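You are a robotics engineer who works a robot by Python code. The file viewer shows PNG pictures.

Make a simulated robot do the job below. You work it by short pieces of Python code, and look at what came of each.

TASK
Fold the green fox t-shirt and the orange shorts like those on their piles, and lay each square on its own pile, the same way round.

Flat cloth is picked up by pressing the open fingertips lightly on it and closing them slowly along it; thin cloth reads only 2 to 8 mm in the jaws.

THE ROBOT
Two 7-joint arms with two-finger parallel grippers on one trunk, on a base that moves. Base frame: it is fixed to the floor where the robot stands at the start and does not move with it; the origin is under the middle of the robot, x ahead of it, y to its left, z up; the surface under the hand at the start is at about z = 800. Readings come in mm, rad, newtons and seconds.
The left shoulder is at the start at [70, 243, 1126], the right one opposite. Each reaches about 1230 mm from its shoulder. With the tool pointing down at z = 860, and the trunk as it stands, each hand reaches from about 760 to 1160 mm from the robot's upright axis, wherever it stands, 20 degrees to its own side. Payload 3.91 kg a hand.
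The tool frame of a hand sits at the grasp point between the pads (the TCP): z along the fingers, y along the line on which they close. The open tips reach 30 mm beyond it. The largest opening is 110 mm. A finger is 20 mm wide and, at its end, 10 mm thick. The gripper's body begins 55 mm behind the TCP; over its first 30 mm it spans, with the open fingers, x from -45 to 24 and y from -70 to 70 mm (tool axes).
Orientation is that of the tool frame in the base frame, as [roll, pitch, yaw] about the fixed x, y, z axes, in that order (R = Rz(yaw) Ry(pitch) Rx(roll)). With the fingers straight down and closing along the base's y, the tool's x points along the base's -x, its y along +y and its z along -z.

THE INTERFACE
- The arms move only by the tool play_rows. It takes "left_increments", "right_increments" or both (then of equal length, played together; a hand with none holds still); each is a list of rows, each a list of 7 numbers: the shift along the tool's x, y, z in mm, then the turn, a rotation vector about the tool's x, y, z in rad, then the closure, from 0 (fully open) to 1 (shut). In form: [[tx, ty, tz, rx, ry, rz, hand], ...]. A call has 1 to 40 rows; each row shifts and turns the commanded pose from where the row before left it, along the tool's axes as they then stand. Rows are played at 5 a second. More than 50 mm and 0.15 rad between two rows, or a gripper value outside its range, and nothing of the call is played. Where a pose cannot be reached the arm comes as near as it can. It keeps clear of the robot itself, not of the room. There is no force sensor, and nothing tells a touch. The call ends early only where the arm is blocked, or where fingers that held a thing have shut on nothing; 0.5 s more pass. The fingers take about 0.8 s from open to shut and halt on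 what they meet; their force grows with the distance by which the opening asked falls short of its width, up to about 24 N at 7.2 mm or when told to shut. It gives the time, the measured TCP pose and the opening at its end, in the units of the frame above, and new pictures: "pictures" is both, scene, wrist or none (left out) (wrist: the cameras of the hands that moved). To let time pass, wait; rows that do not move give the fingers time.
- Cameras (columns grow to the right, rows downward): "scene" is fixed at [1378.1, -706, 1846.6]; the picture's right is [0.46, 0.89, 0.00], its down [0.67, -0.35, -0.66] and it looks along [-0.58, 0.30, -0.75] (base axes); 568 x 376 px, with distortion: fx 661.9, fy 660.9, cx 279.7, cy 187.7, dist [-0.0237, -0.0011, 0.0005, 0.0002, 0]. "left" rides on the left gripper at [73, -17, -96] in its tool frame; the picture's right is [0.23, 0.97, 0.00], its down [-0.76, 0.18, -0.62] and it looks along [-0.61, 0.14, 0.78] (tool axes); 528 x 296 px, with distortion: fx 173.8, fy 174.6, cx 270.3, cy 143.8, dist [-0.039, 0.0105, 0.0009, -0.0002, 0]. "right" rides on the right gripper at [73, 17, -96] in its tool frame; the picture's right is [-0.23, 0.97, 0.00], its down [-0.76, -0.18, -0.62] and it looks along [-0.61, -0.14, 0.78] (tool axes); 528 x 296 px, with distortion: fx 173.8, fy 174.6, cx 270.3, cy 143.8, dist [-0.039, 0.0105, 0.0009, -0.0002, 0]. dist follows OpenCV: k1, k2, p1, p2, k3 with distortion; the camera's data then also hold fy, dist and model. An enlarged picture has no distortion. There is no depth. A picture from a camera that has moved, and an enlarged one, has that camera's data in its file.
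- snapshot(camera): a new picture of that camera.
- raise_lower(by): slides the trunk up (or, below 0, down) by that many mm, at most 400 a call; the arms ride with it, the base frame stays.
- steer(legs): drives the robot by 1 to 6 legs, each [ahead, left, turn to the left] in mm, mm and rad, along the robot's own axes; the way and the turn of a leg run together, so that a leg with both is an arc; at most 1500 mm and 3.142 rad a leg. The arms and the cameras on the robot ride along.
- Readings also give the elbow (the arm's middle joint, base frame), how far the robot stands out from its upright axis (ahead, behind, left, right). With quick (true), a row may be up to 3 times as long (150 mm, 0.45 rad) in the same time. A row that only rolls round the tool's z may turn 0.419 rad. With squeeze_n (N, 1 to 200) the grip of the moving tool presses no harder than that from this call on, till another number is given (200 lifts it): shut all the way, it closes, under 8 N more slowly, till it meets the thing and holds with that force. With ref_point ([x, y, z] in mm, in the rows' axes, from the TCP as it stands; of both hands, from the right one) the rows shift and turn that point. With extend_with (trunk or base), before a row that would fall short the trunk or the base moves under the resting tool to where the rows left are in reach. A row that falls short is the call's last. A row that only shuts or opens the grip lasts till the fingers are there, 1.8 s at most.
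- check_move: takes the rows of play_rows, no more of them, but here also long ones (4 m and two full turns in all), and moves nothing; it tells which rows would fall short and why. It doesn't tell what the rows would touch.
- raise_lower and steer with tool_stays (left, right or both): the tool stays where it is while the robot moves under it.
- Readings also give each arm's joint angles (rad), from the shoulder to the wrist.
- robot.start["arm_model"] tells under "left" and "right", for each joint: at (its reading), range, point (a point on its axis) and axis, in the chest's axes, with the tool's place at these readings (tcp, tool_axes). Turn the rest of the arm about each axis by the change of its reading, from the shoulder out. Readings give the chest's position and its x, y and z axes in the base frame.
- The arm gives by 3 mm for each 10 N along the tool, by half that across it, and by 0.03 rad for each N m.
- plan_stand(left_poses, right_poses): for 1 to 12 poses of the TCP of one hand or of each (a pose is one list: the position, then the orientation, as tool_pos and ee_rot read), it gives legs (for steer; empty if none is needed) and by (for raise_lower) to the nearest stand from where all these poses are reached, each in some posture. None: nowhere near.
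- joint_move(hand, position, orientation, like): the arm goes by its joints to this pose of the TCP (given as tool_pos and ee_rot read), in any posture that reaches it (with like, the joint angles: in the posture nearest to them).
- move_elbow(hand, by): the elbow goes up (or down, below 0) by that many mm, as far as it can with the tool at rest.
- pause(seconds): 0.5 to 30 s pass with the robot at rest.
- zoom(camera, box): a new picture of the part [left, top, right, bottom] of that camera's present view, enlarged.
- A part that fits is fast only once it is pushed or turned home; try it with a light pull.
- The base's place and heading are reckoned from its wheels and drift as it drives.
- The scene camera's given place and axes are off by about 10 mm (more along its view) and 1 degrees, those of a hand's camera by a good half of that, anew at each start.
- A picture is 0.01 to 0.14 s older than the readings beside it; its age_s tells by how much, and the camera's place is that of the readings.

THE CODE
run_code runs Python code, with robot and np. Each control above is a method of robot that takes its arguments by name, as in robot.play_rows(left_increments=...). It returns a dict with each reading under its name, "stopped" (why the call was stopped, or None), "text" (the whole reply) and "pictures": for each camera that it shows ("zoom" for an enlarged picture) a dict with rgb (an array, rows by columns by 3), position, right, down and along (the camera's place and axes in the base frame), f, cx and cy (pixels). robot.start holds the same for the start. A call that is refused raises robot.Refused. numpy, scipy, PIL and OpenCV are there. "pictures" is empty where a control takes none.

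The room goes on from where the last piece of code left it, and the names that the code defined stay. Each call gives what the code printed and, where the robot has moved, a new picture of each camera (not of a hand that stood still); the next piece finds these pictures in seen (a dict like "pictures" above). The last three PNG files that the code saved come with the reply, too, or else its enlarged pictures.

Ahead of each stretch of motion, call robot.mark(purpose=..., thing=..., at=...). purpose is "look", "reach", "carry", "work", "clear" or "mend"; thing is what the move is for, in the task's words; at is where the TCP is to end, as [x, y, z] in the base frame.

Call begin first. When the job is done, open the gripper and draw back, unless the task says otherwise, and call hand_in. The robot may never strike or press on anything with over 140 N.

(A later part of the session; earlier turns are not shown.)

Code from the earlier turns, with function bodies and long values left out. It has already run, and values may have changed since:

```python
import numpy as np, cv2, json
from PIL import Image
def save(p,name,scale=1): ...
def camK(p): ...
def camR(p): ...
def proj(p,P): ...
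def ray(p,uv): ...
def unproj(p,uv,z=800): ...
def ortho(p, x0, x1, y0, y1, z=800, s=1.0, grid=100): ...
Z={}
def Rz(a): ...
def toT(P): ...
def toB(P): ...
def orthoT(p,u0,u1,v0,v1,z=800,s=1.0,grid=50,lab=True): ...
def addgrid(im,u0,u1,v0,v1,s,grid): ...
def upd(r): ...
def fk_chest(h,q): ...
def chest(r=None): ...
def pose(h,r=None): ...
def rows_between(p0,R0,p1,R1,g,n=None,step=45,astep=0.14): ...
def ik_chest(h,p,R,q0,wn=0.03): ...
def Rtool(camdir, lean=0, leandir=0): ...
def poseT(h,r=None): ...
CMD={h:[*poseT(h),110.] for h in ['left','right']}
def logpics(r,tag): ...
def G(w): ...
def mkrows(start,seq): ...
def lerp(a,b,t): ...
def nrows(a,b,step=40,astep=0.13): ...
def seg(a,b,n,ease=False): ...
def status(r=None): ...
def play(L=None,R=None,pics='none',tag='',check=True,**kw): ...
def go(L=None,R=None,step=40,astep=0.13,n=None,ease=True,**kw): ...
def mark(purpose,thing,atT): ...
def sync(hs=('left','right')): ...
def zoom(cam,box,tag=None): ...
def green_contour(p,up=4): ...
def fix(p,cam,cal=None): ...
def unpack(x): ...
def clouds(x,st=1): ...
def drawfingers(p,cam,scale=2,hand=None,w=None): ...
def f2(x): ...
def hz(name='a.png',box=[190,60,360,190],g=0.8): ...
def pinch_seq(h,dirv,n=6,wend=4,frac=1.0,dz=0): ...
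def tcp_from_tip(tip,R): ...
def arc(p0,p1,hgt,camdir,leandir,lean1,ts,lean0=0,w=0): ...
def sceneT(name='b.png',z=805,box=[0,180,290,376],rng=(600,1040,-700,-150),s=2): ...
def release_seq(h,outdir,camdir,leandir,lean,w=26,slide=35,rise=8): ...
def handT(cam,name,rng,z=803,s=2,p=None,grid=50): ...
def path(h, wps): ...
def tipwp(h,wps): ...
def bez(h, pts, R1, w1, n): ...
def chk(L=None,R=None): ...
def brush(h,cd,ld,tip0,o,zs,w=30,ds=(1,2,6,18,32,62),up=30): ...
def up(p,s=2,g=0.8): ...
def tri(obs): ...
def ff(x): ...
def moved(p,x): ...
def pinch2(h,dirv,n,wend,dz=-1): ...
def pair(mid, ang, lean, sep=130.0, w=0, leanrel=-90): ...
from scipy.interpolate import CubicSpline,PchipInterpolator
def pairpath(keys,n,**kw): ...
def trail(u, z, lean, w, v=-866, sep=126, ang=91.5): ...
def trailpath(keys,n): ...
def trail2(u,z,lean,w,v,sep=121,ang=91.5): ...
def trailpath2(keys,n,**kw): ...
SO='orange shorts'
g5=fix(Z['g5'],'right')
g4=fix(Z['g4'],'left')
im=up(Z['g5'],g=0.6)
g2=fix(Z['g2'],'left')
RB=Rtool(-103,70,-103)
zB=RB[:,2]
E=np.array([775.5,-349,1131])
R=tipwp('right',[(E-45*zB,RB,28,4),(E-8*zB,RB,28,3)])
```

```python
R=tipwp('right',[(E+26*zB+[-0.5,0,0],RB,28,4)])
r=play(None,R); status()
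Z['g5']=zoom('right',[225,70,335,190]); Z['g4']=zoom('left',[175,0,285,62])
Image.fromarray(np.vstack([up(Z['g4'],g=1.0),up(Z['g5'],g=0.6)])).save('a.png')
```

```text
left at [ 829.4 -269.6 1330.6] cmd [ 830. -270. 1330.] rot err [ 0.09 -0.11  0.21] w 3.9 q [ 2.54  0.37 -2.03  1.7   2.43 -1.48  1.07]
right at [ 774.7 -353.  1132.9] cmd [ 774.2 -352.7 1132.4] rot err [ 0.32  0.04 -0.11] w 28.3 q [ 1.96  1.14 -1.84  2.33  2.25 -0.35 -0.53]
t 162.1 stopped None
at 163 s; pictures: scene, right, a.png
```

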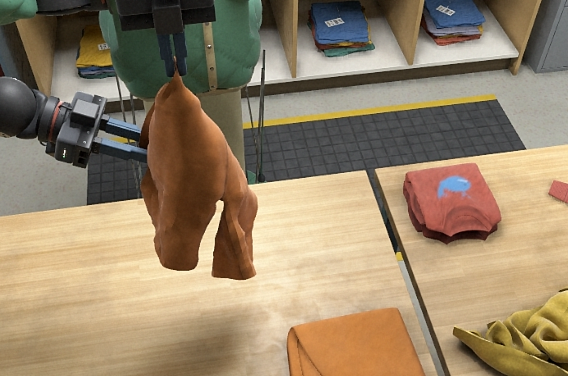

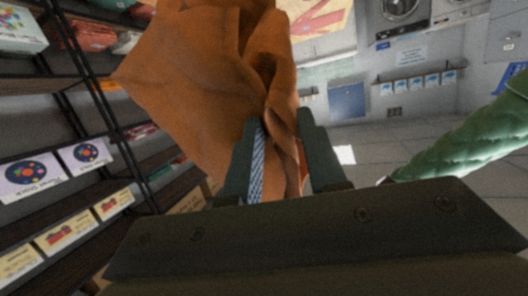

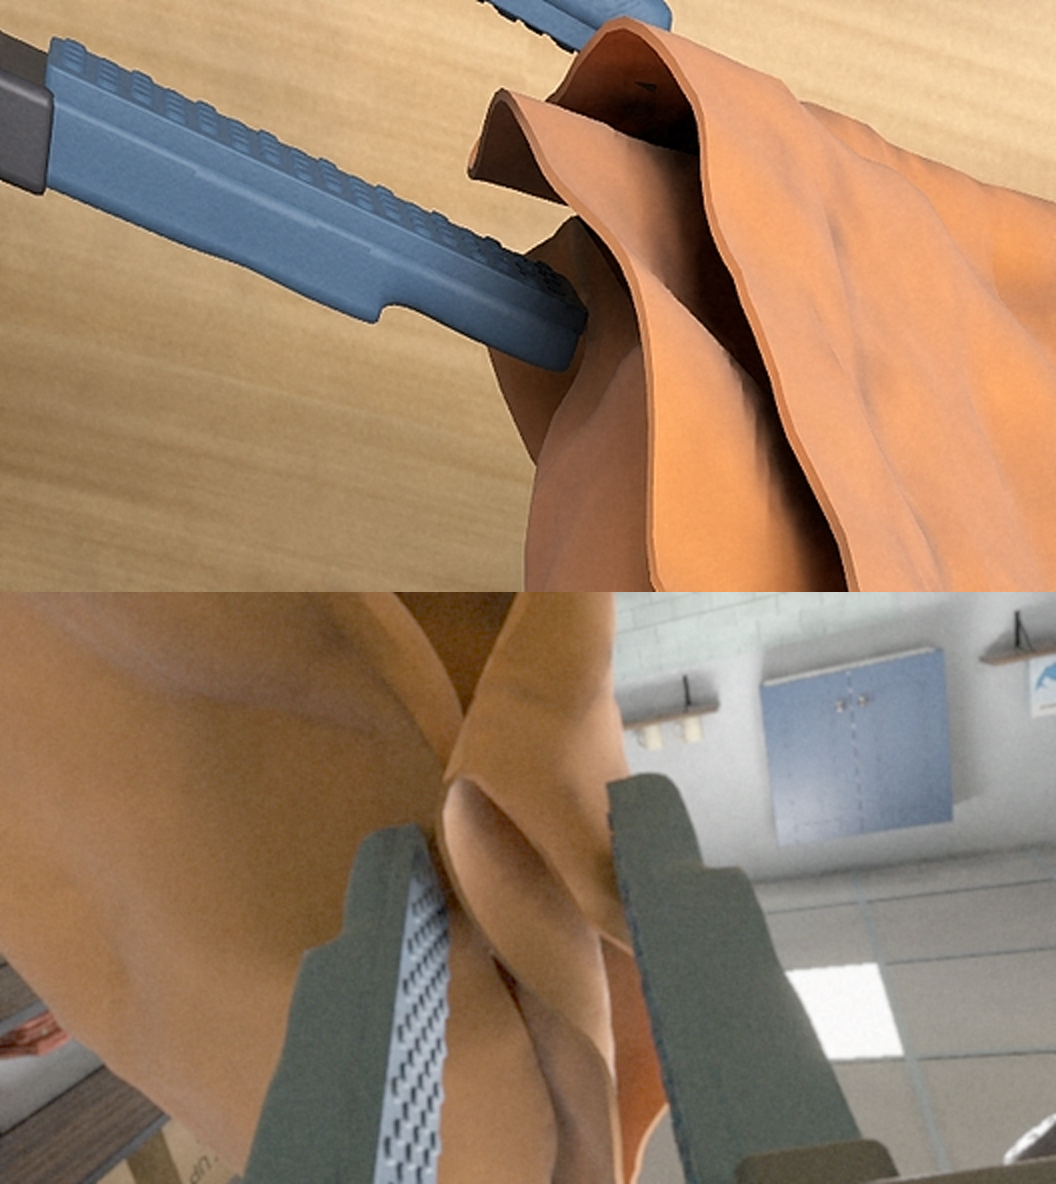

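```python
yB=np.array([np.cos(np.radians(-13)),np.sin(np.radians(-13)),0])
R=tipwp('right',[(E+8*zB+[0,0,3],RB,28,2),(E+7*zB-13*yB+[0,0,3],RB,28,3)])
r=play(None,R); status()
Z['g5']=zoom('right',[225,70,335,190]); Z['g4']=zoom('left',[175,0,285,62])
Image.fromarray(np.vstack([up(Z['g4'],g=1.0),up(Z['g5'],g=0.6)])).save('a.png')
```

```text
left at [ 828.9 -269.9 1330.9] cmd [ 830. -270. 1330.] rot err [ 0.09 -0.17  0.21] w 3.9 q [ 2.54  0.37 -2.03  1.7   2.43 -1.48  1.07]
right at [ 758.4 -367.7 1142.7] cmd [ 758.  -367.1 1141.9] rot err [ 0.43  0.01 -0.11] w 28.3 q [ 1.97  1.19 -1.81  2.36  2.25 -0.38 -0.52]
t 166.8 stopped None
at 168 s; pictures: scene, right, a.png
```

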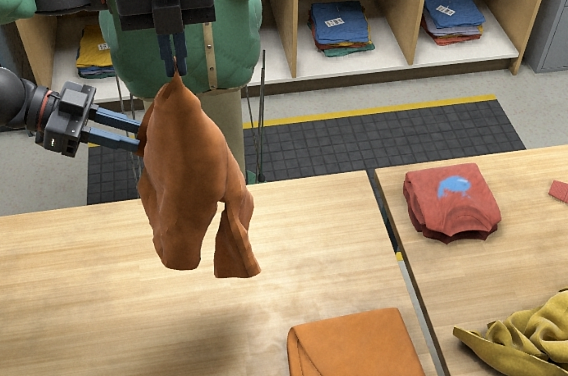

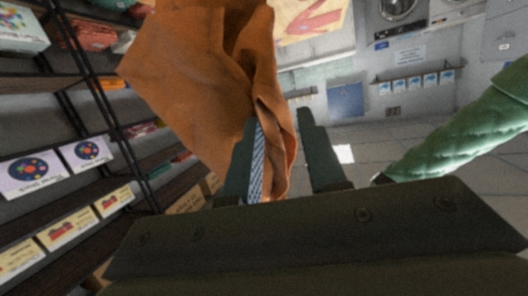

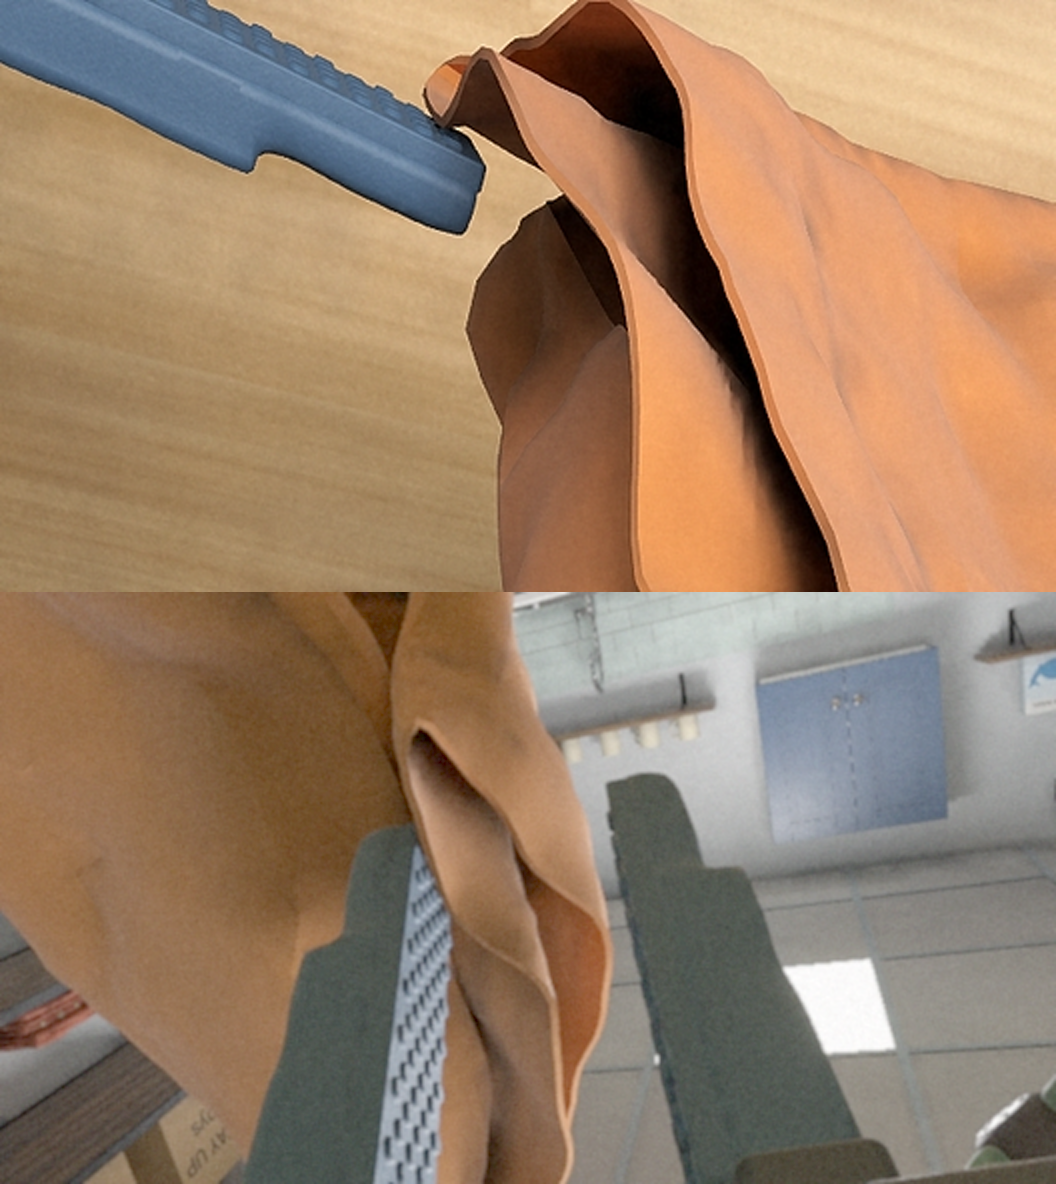

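```python
R=tipwp('right',[(E+24*zB-11*yB+[0,0,3],RB,28,2)])
r=play(None,R); status()
Z['g5']=zoom('right',[225,70,335,190]); Z['g4']=zoom('left',[175,0,285,62])
Image.fromarray(np.vstack([up(Z['g4'],g=1.0),up(Z['g5'],g=0.6)])).save('a.png')
```

```text
left at [ 829.3 -269.8 1330.7] cmd [ 830. -270. 1330.] rot err [ 0.09 -0.11  0.21] w 3.9 q [ 2.54  0.37 -2.03  1.7   2.43 -1.48  1.07]
right at [ 763.8 -352.4 1136.9] cmd [ 763.5 -352.  1136.1] rot err [ 0.42 -0.03 -0.1 ] w 28.3 q [ 1.99  1.15 -1.85  2.35  2.23 -0.34 -0.5 ]
t 169.5 stopped None
at 170 s; pictures: scene, right, a.png
```

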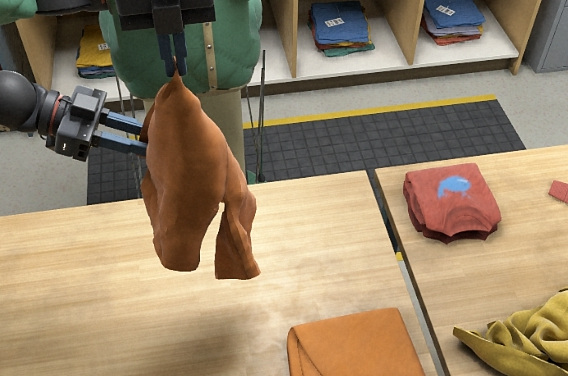

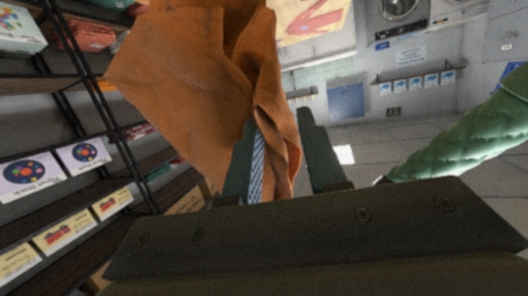

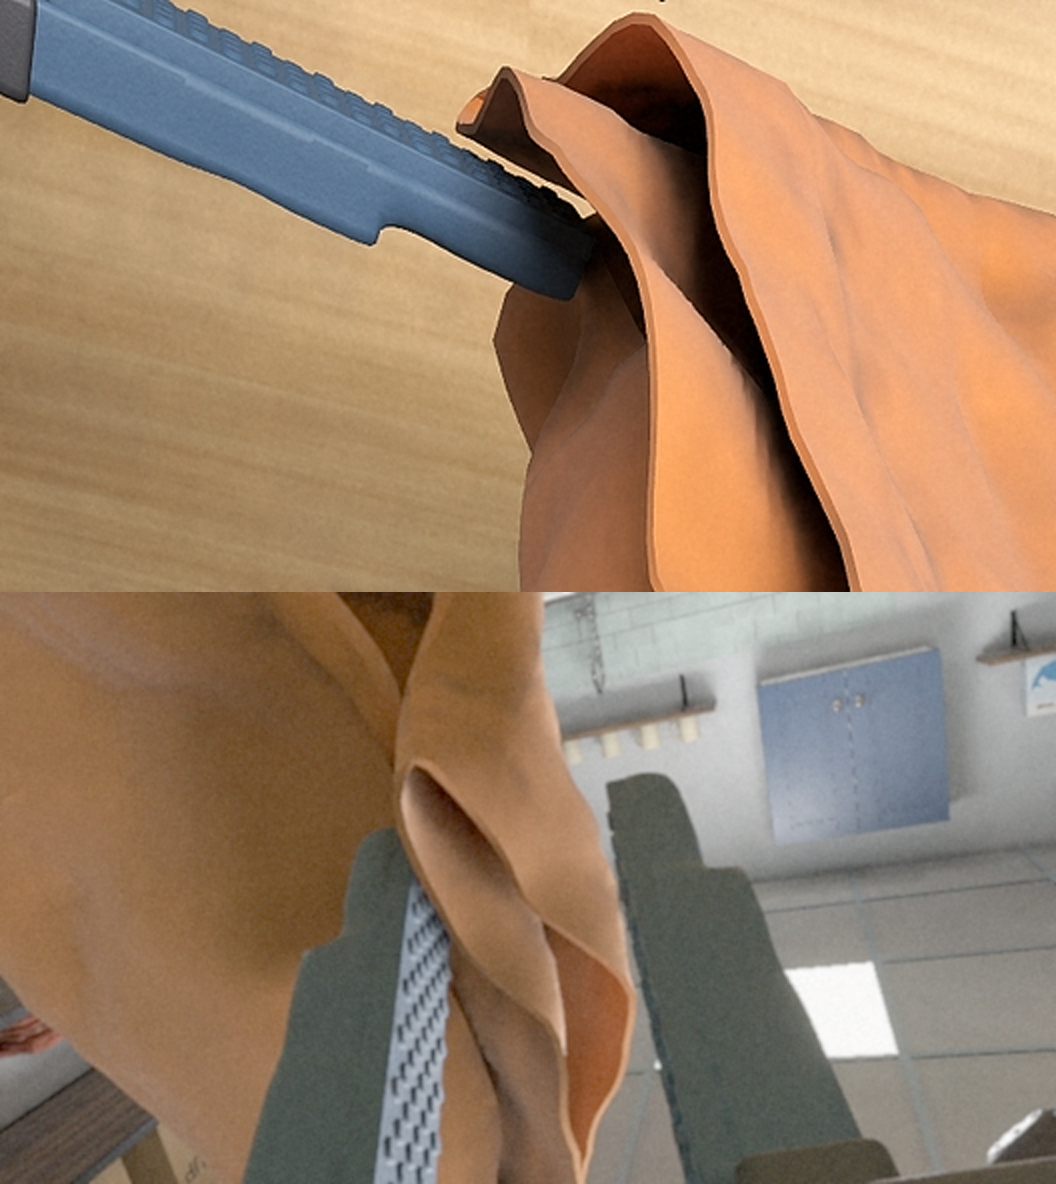

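```python
p,R_,w=CMD['right']
r=play(None,[[p+1*zB,R_,18],[p+2*zB,R_,0],[p+2*zB,R_,0]]); status()
Z['g5']=zoom('right',[225,70,335,190]); Z['g4']=zoom('left',[175,0,285,62])
Image.fromarray(np.vstack([up(Z['g4'],g=1.0),up(Z['g5'],g=0.6)])).save('a.png')
```

```text
left at [ 829.2 -269.7 1330.8] cmd [ 830. -270. 1330.] rot err [ 0.09 -0.11  0.21] w 3.9 q [ 2.54  0.37 -2.03  1.7   2.43 -1.48  1.07]
right at [ 764.5 -350.1 1136.1] cmd [ 763.9 -350.2 1135.4] rot err [ 0.52  0.13 -0.02] w 3.0 q [ 1.99  1.14 -1.85  2.35  2.23 -0.34 -0.5 ]
t 172.8 stopped None
at 173 s; pictures: scene, right, a.png
```

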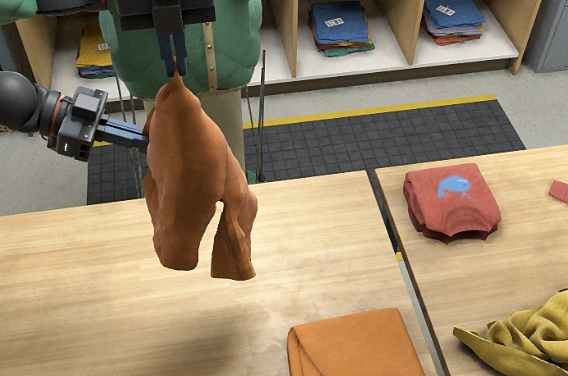

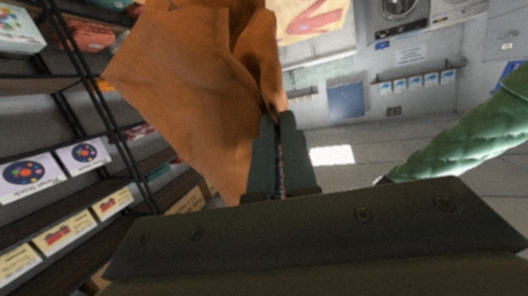

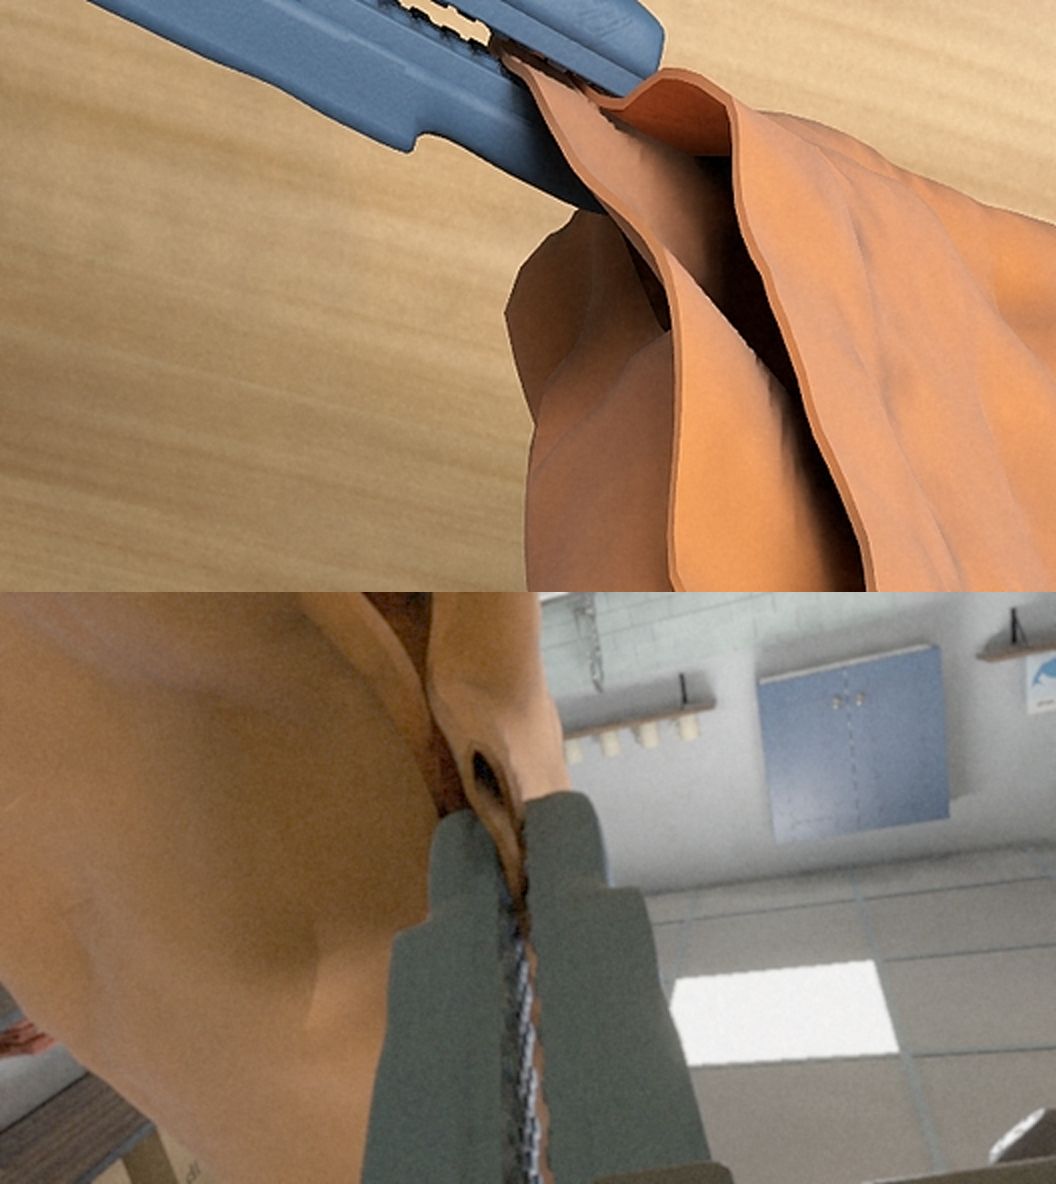

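```python
sync()
tL0=CMD['left'][0]+30*CMD['left'][1][:,2]; tR0=CMD['right'][0]+30*CMD['right'][1][:,2]
tL1=np.array([880,-290,1215.]); d0=tR0-tL0; d1=np.array([0,-195,-8.]); print(np.linalg.norm(d0))
n=16; L=[];R=[]
om=np.arccos(d0@d1/np.linalg.norm(d0)/np.linalg.norm(d1))
for t in np.arange(1,n+1)/n:
    te=0.5*t+0.5*(3*t*t-2*t**3)
    tl=tL0+(tL1-tL0)*te; d=(np.sin((1-te)*om)*d0+np.sin(te*om)*d1)/np.sin(om)*(1-0.03*np.sin(np.pi*te))
    Rr=lerp(CMD['right'],[tL1,Rtool(-90),0],te)[1]
    L.append([tcp_from_tip(tl,Rtool(180)),Rtool(180),0]); R.append([tcp_from_tip(tl+d,Rr),Rr,0])
mark('work',SO,R[-1][0])
r=play(L,R,pics='both'); status()
Z['g1']=zoom('scene',[0,90,260,330]); save(Z['g1'],'a.png',2.4)
hz('b.png',box=[150,0,400,190],g=0.8)
```

```text
191.69103066922972
left at [ 879.7 -291.  1245.3] cmd [ 880. -290. 1245.] rot err [-0.61 -0.    0.21] w 4.1 q [ 2.42  0.33 -2.06  1.69  2.35 -1.38  1.08]
right at [ 879.3 -484.4 1238.2] cmd [ 880. -485. 1237.] rot err [-0.29 -0.21 -0.  ] w 3.0 q [ 2.35  0.82 -1.98  1.84  2.09 -1.62 -0.63]
t 176.8 stopped None
at 178 s; pictures: scene, right, left, a.png, b.png
```

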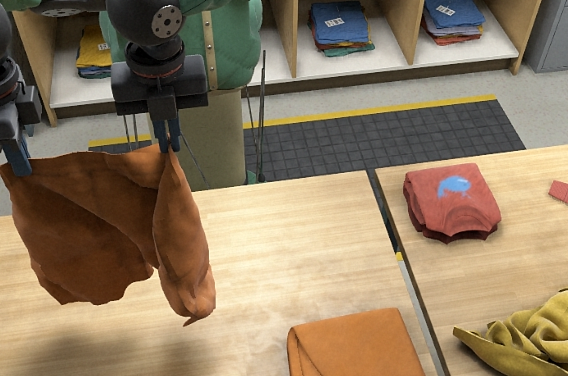

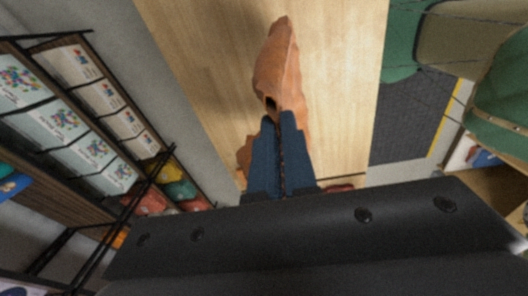

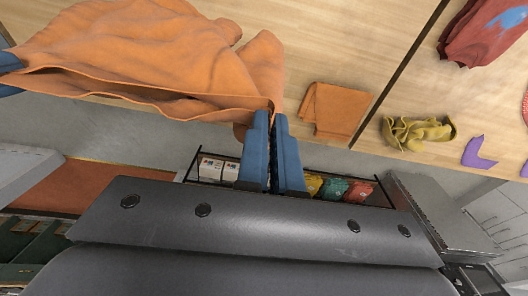

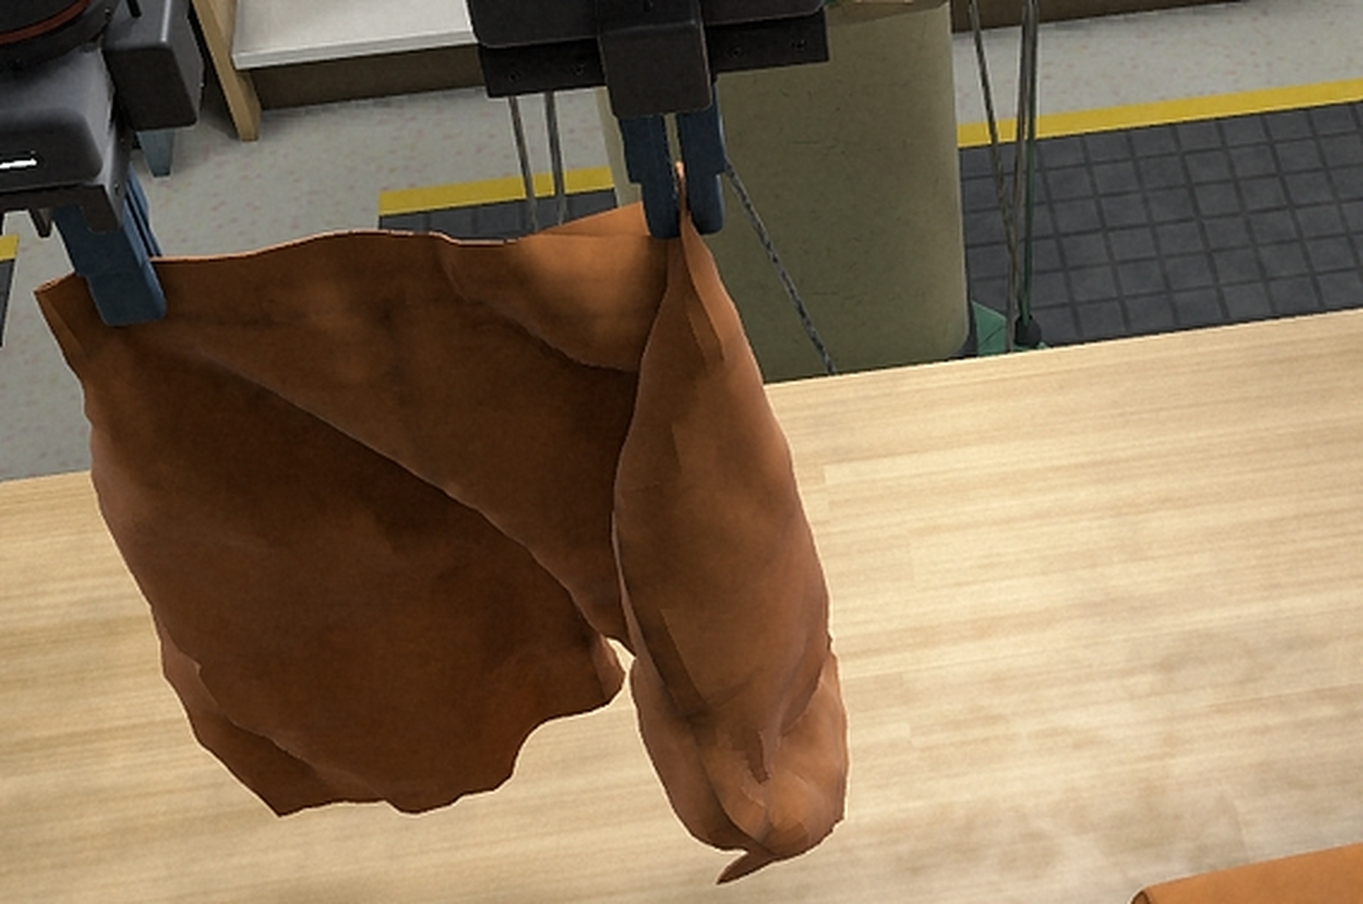

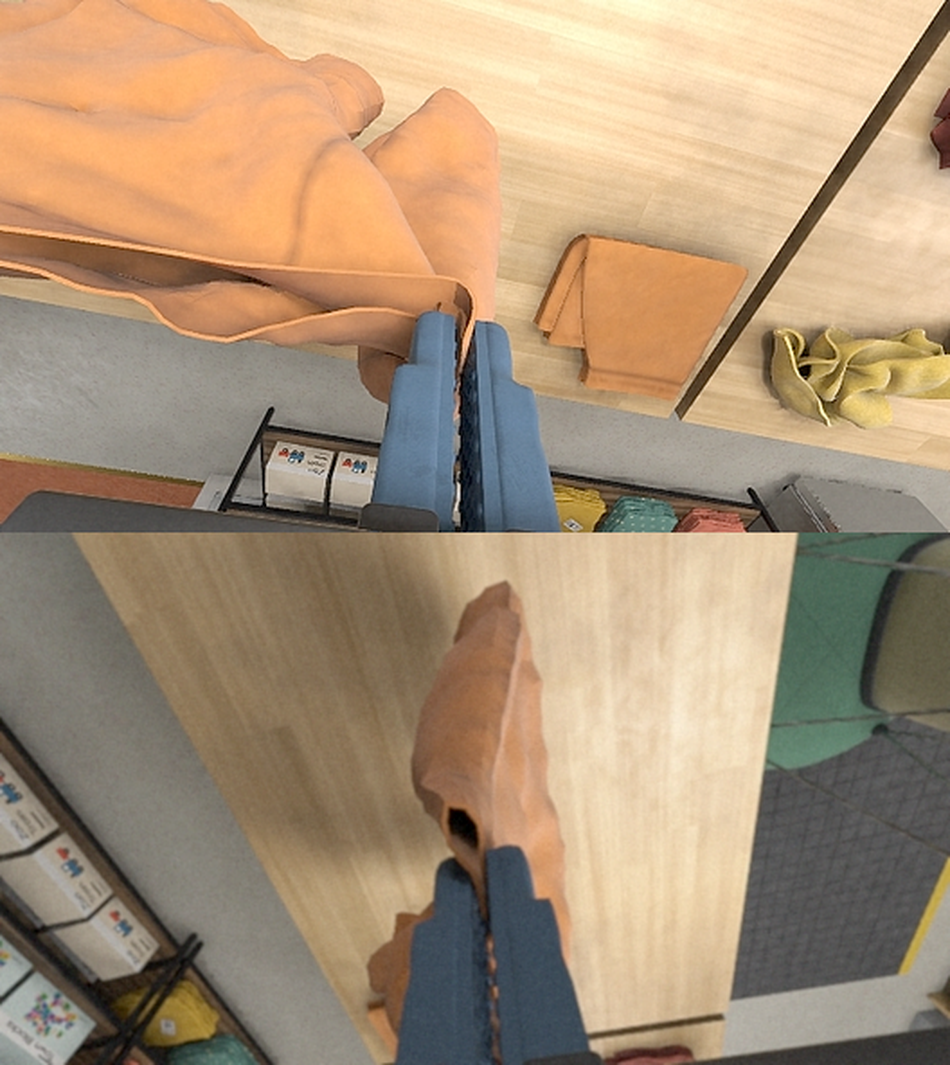

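```python
sync()
tl=CMD['left'][0]+30*CMD['left'][1][:,2]
n=14; L=[]
for t in np.arange(1,n+1)/n:
    Rl=Rtool(180+90*t,62*t,90); L.append([tcp_from_tip(tl+np.array([0,-4*np.sin(np.pi*t)+2*t,0]),Rl),Rl,0])
mark('work',SO,L[-1][0])
r=play(L,None); status()
Z['g1']=zoom('scene',[0,90,280,340]); save(Z['g1'],'a.png',2.4)
hz('b.png',box=[150,0,400,190],g=0.8)
```

```text
left at [ 880.9 -261.1 1228. ] cmd [ 879.7 -262.9 1229.4] rot err [ 0.41 -0.23 -0.14] w 3.9 q [ 1.98  0.77 -1.7   1.92  2.52 -0.68  2.4 ]
right at [ 879.6 -484.1 1237.8] cmd [ 879.3 -484.4 1238.2] rot err [-0.23  0.11 -0.12] w 3.0 q [ 2.34  0.82 -1.98  1.84  2.09 -1.62 -0.63]
t 182.3 stopped None
at 184 s; pictures: scene, left, a.png, b.png
```

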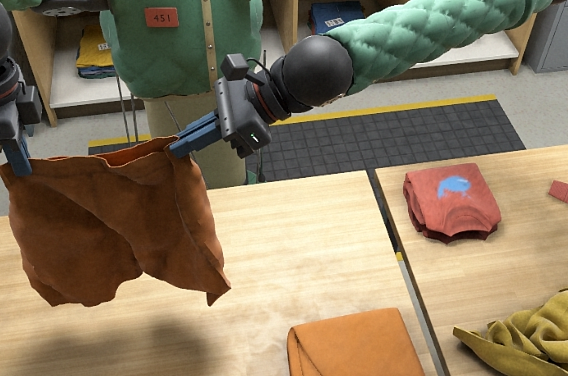

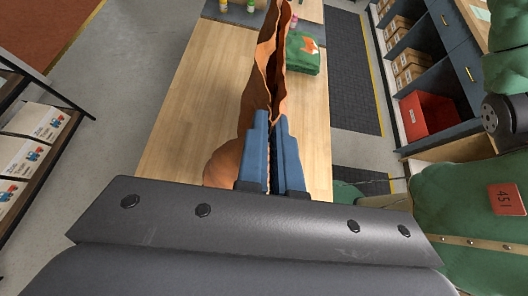

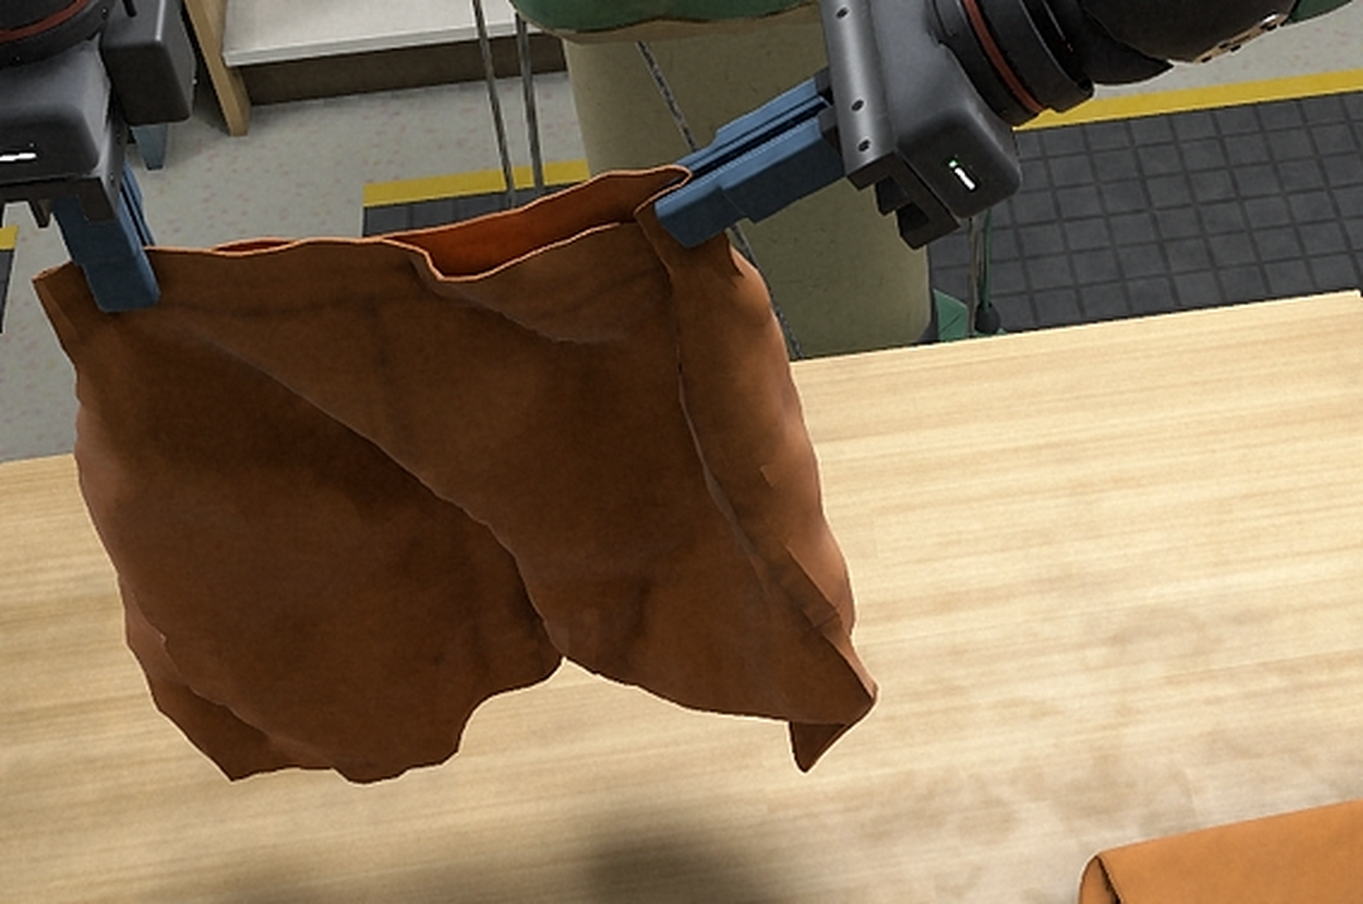

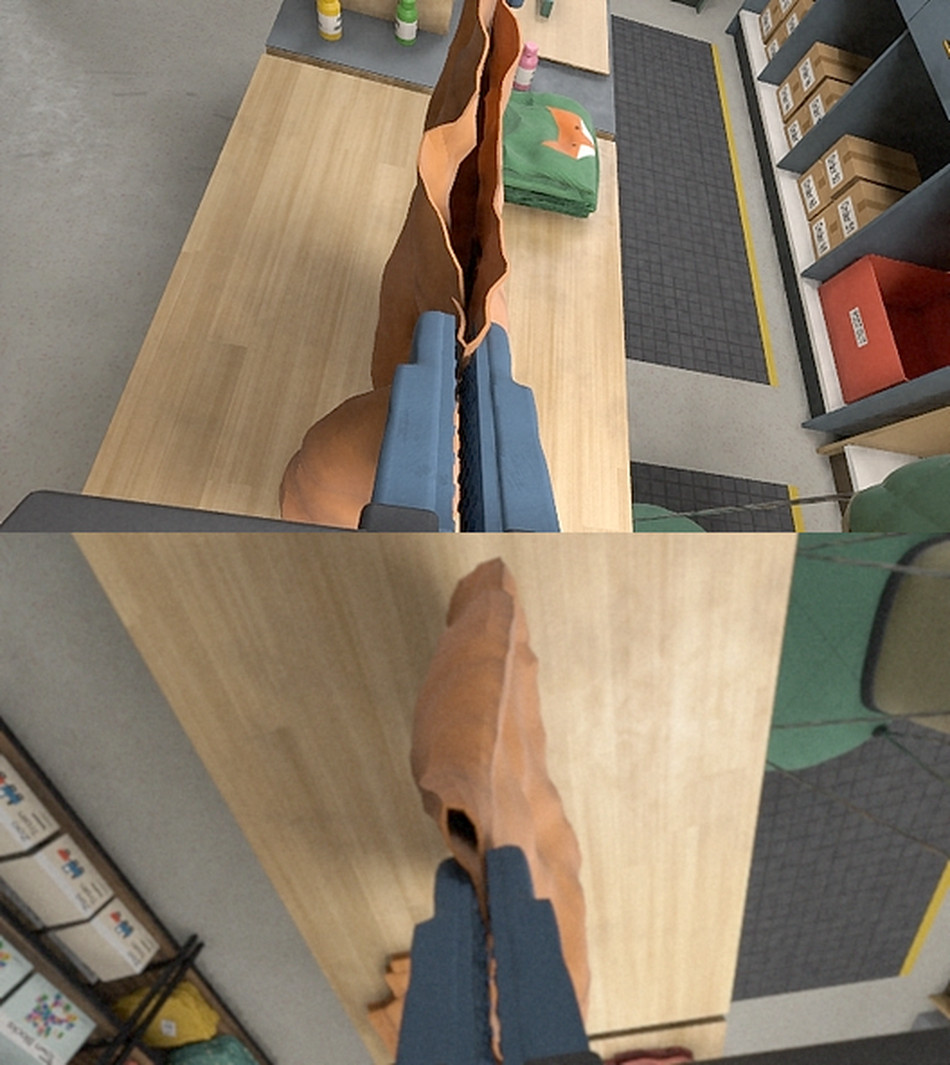

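```python
sync()
tl=CMD['left'][0]+30*CMD['left'][1][:,2]; tr=CMD['right'][0]+30*CMD['right'][1][:,2]; print(tl,tr,np.linalg.norm(tl-tr))
# t, u, z, v of left tip, left camdir, left lean, right lean(toward robot), dz of right
K=np.array([[0,880,1214,-288,270,62,0,-6],[5,1020,1190,-310,270,62,0,-6],[8,1068,1150,-320,270,62,0,-6],[10,1055,1110,-320,270,62,0,-6],[14,960,1015,-320,262,60,5,-6],[19,840,905,-320,235,55,15,-5],[23,765,845,-320,200,47,23,-4],[28,705,817,-320,180,42,28,-5]],float)
f=PchipInterpolator(K[:,0],K[:,1:]); L=[];R=[]
for s in range(1,29):
    u,z,v,cd,ll,rl,dz=f(s); Rl=Rtool(cd,ll,90); Rr=Rtool(-90,rl,180)
    L.append([tcp_from_tip([u,v,z],Rl),Rl,0]); R.append([tcp_from_tip([u+8*min(1,max(0,(s-14)/12)),v-197,z+dz],Rr),Rr,0])
mark('work',SO,L[-1][0])
r=play(L,R,pics='both'); status()
p=sceneT(z=804,rng=(620,1040,-700,-150),s=2); hz('a.png',box=[100,0,440,190],g=0.9)
```

```text
[ 880.87 -287.46 1213.73] [ 879.69 -484.35 1207.8 ] 196.98442307247785
CHECK right hand would fall short: row 27, 28 (row 27: joint 4 at its end (1 is at the shoulder); short by 10.0 mm and 0.017 rad; the last pose is in reach with the trunk moved by 50.0 mm; with extend_with the robot looks for a place from which the rows are in reach)
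Traceback (most recent call last):
  File "code87", line 11, in <module>
    r=play(L,R,pics='both'); status()
  File "code12", line 41, in play
    print('CHECK',c['text']); raise RuntimeError('not in reach')
                              ^^^^^^^^^^^^^^^^^^^^^^^^^^^^^^^^^^
RuntimeError: not in reach
at 184 s; pictures: scene
```

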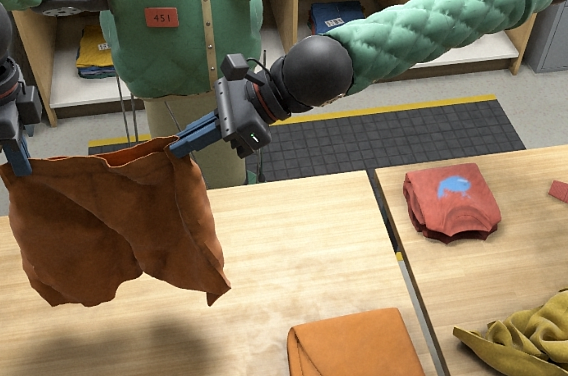

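```python
K=np.array([[0,880,1214,-288,270,62,0,-6],[5,1030,1190,-310,270,62,0,-6],[8,1085,1150,-320,270,62,0,-6],[10,1075,1110,-320,270,62,0,-6],[14,980,1015,-320,262,60,4,-6],[19,862,905,-320,235,55,12,-5],[23,788,845,-320,200,47,19,-4],[28,725,817,-320,180,42,22,-5]],float)
f=PchipInterpolator(K[:,0],K[:,1:]); L=[];R=[]
for s in range(1,29):
    u,z,v,cd,ll,rl,dz=f(s); Rl=Rtool(cd,ll,90); Rr=Rtool(-90,rl,180)
    L.append([tcp_from_tip([u,v,z],Rl),Rl,0]); R.append([tcp_from_tip([u+8*min(1,max(0,(s-14)/12)),v-197,z+dz],Rr),Rr,0])
mark('work',SO,L[-1][0])
r=play(L,R,pics='both'); status()
p=sceneT(z=804,rng=(620,1040,-700,-150),s=2); hz('a.png',box=[100,0,440,190],g=0.9)
```

```text
Traceback (most recent call last):
  File "code88", line 8, in <module>
    r=play(L,R,pics='both'); status()
  File "code12", line 42, in play
    r=upd(robot.play_rows(**args,pictures=(pics if i0+40>=n else 'none'),**kw))
          ~~~~~~~~~~~~~~~^^^^^^^^^^^^^^^^^^^^^^^^^^^^^^^^^^^^^^^^^^^^^^^^^^^^^
Refused: row 21 steps farther than a row can; nothing moved
at 184 s; pictures: scene
```

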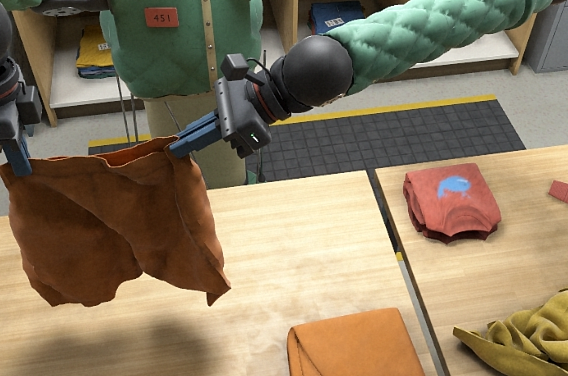

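```python
K[:,4]=[270,270,270,268,252,225,203,180]
f=PchipInterpolator(K[:,0],K[:,1:]); L=[];R=[]
for s in np.linspace(0,28,32)[1:]:
    u,z,v,cd,ll,rl,dz=f(s); Rl=Rtool(cd,ll,90); Rr=Rtool(-90,rl,180)
    L.append([tcp_from_tip([u,v,z],Rl),Rl,0]); R.append([tcp_from_tip([u+8*min(1,max(0,(s-14)/12)),v-197,z+dz],Rr),Rr,0])
r=play(L,R,pics='both'); status()
p=sceneT(z=804,rng=(620,1040,-700,-150),s=2); hz('a.png',box=[100,0,440,190],g=0.9)
```

```text
left at [ 723.2 -299.9  840.3] cmd [ 725.  -299.9  839.3] rot err [-0.2   0.4   0.03] w 3.9 q [ 1.61  0.68 -1.93  2.25  1.35 -0.56  1.6 ]
right at [ 721.  -515.2  840.8] cmd [ 721.8 -517.   839.8] rot err [ 0.29 -0.32  0.11] w 3.7 q [ 1.85  1.14 -2.18  2.49  0.95 -1.21 -0.08]
t 190.8 stopped None
at 191 s; pictures: scene, right, left, b.png, a.png
```

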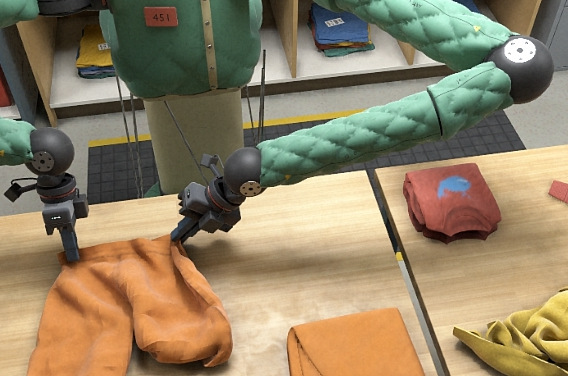

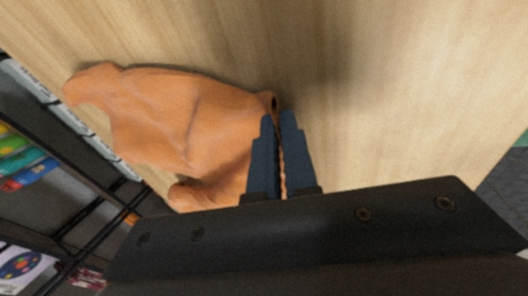

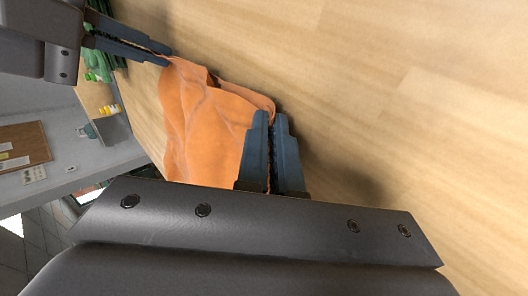

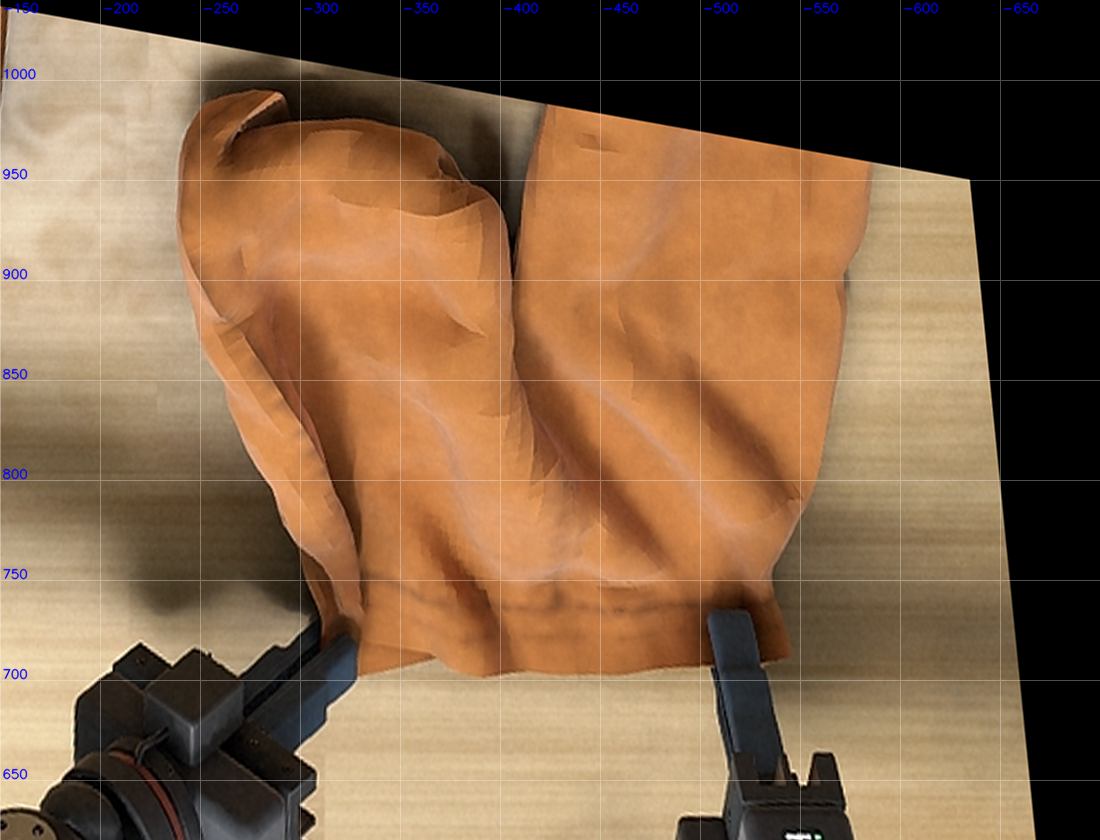

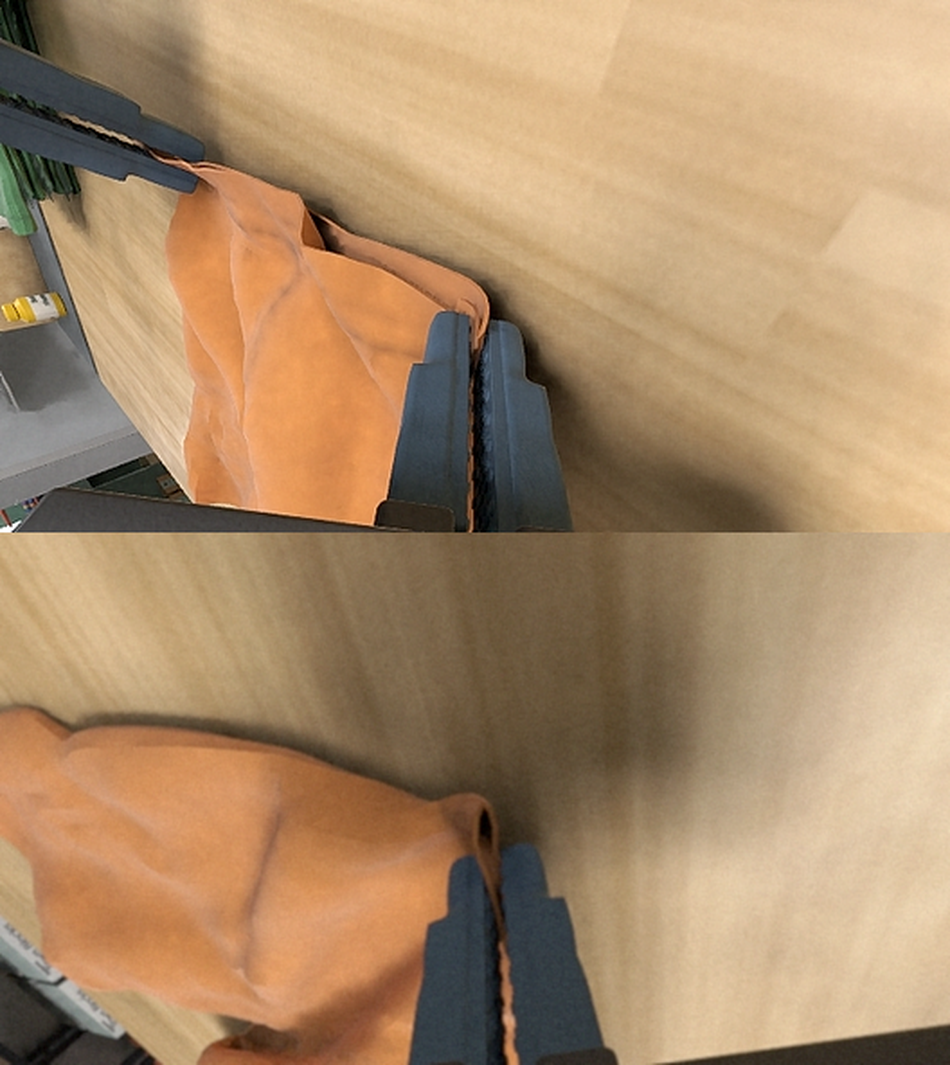

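```python
sync()
tr=CMD['right'][0]+30*CMD['right'][1][:,2]; Rr=CMD['right'][1]
mark('clear',SO,tr+[-10,0,70])
R=tipwp('right',[(tr+[0,0,2],Rr,16,1),(tr+[-1,0,4],Rtool(-90,18,180),28,1),(tr+[-4,0,22],Rtool(-90,12,180),30,1),(tr+[0,0,55],Rtool(-90,5,180),36,1)])
play(None,R)
mark('reach',SO,[1040,-400,960])
R=bez('right',[[850,-520,980],[1040,-400,970]],Rtool(0),60,13)
r=play(None,R,pics='both'); status()
a=zoom('right',[110,0,430,190]); save(a,'a.png',2.2)
Image.fromarray(orthoT(fix(r['pictures']['right'],'right'),680,1120,-650,-170,z=806,s=2)).save('c.png')
p=sceneT(z=804,rng=(620,1040,-700,-150),s=2)
```

```text
left at [ 724.2 -299.1  840.4] cmd [ 723.2 -299.9  840.3] rot err [-0.    0.11 -0.06] w 3.9 q [ 1.61  0.68 -1.93  2.26  1.35 -0.56  1.61]
right at [1042.2 -401.6  966.9] cmd [1040. -400.  970.] rot err [ 0.09  0.23 -0.1 ] w 60.3 q [ 1.85  0.61 -1.91  1.58  1.8  -1.4  -2.22]
t 196.4 stopped None
at 196 s; pictures: scene, right, a.png, c.png, b.png
```

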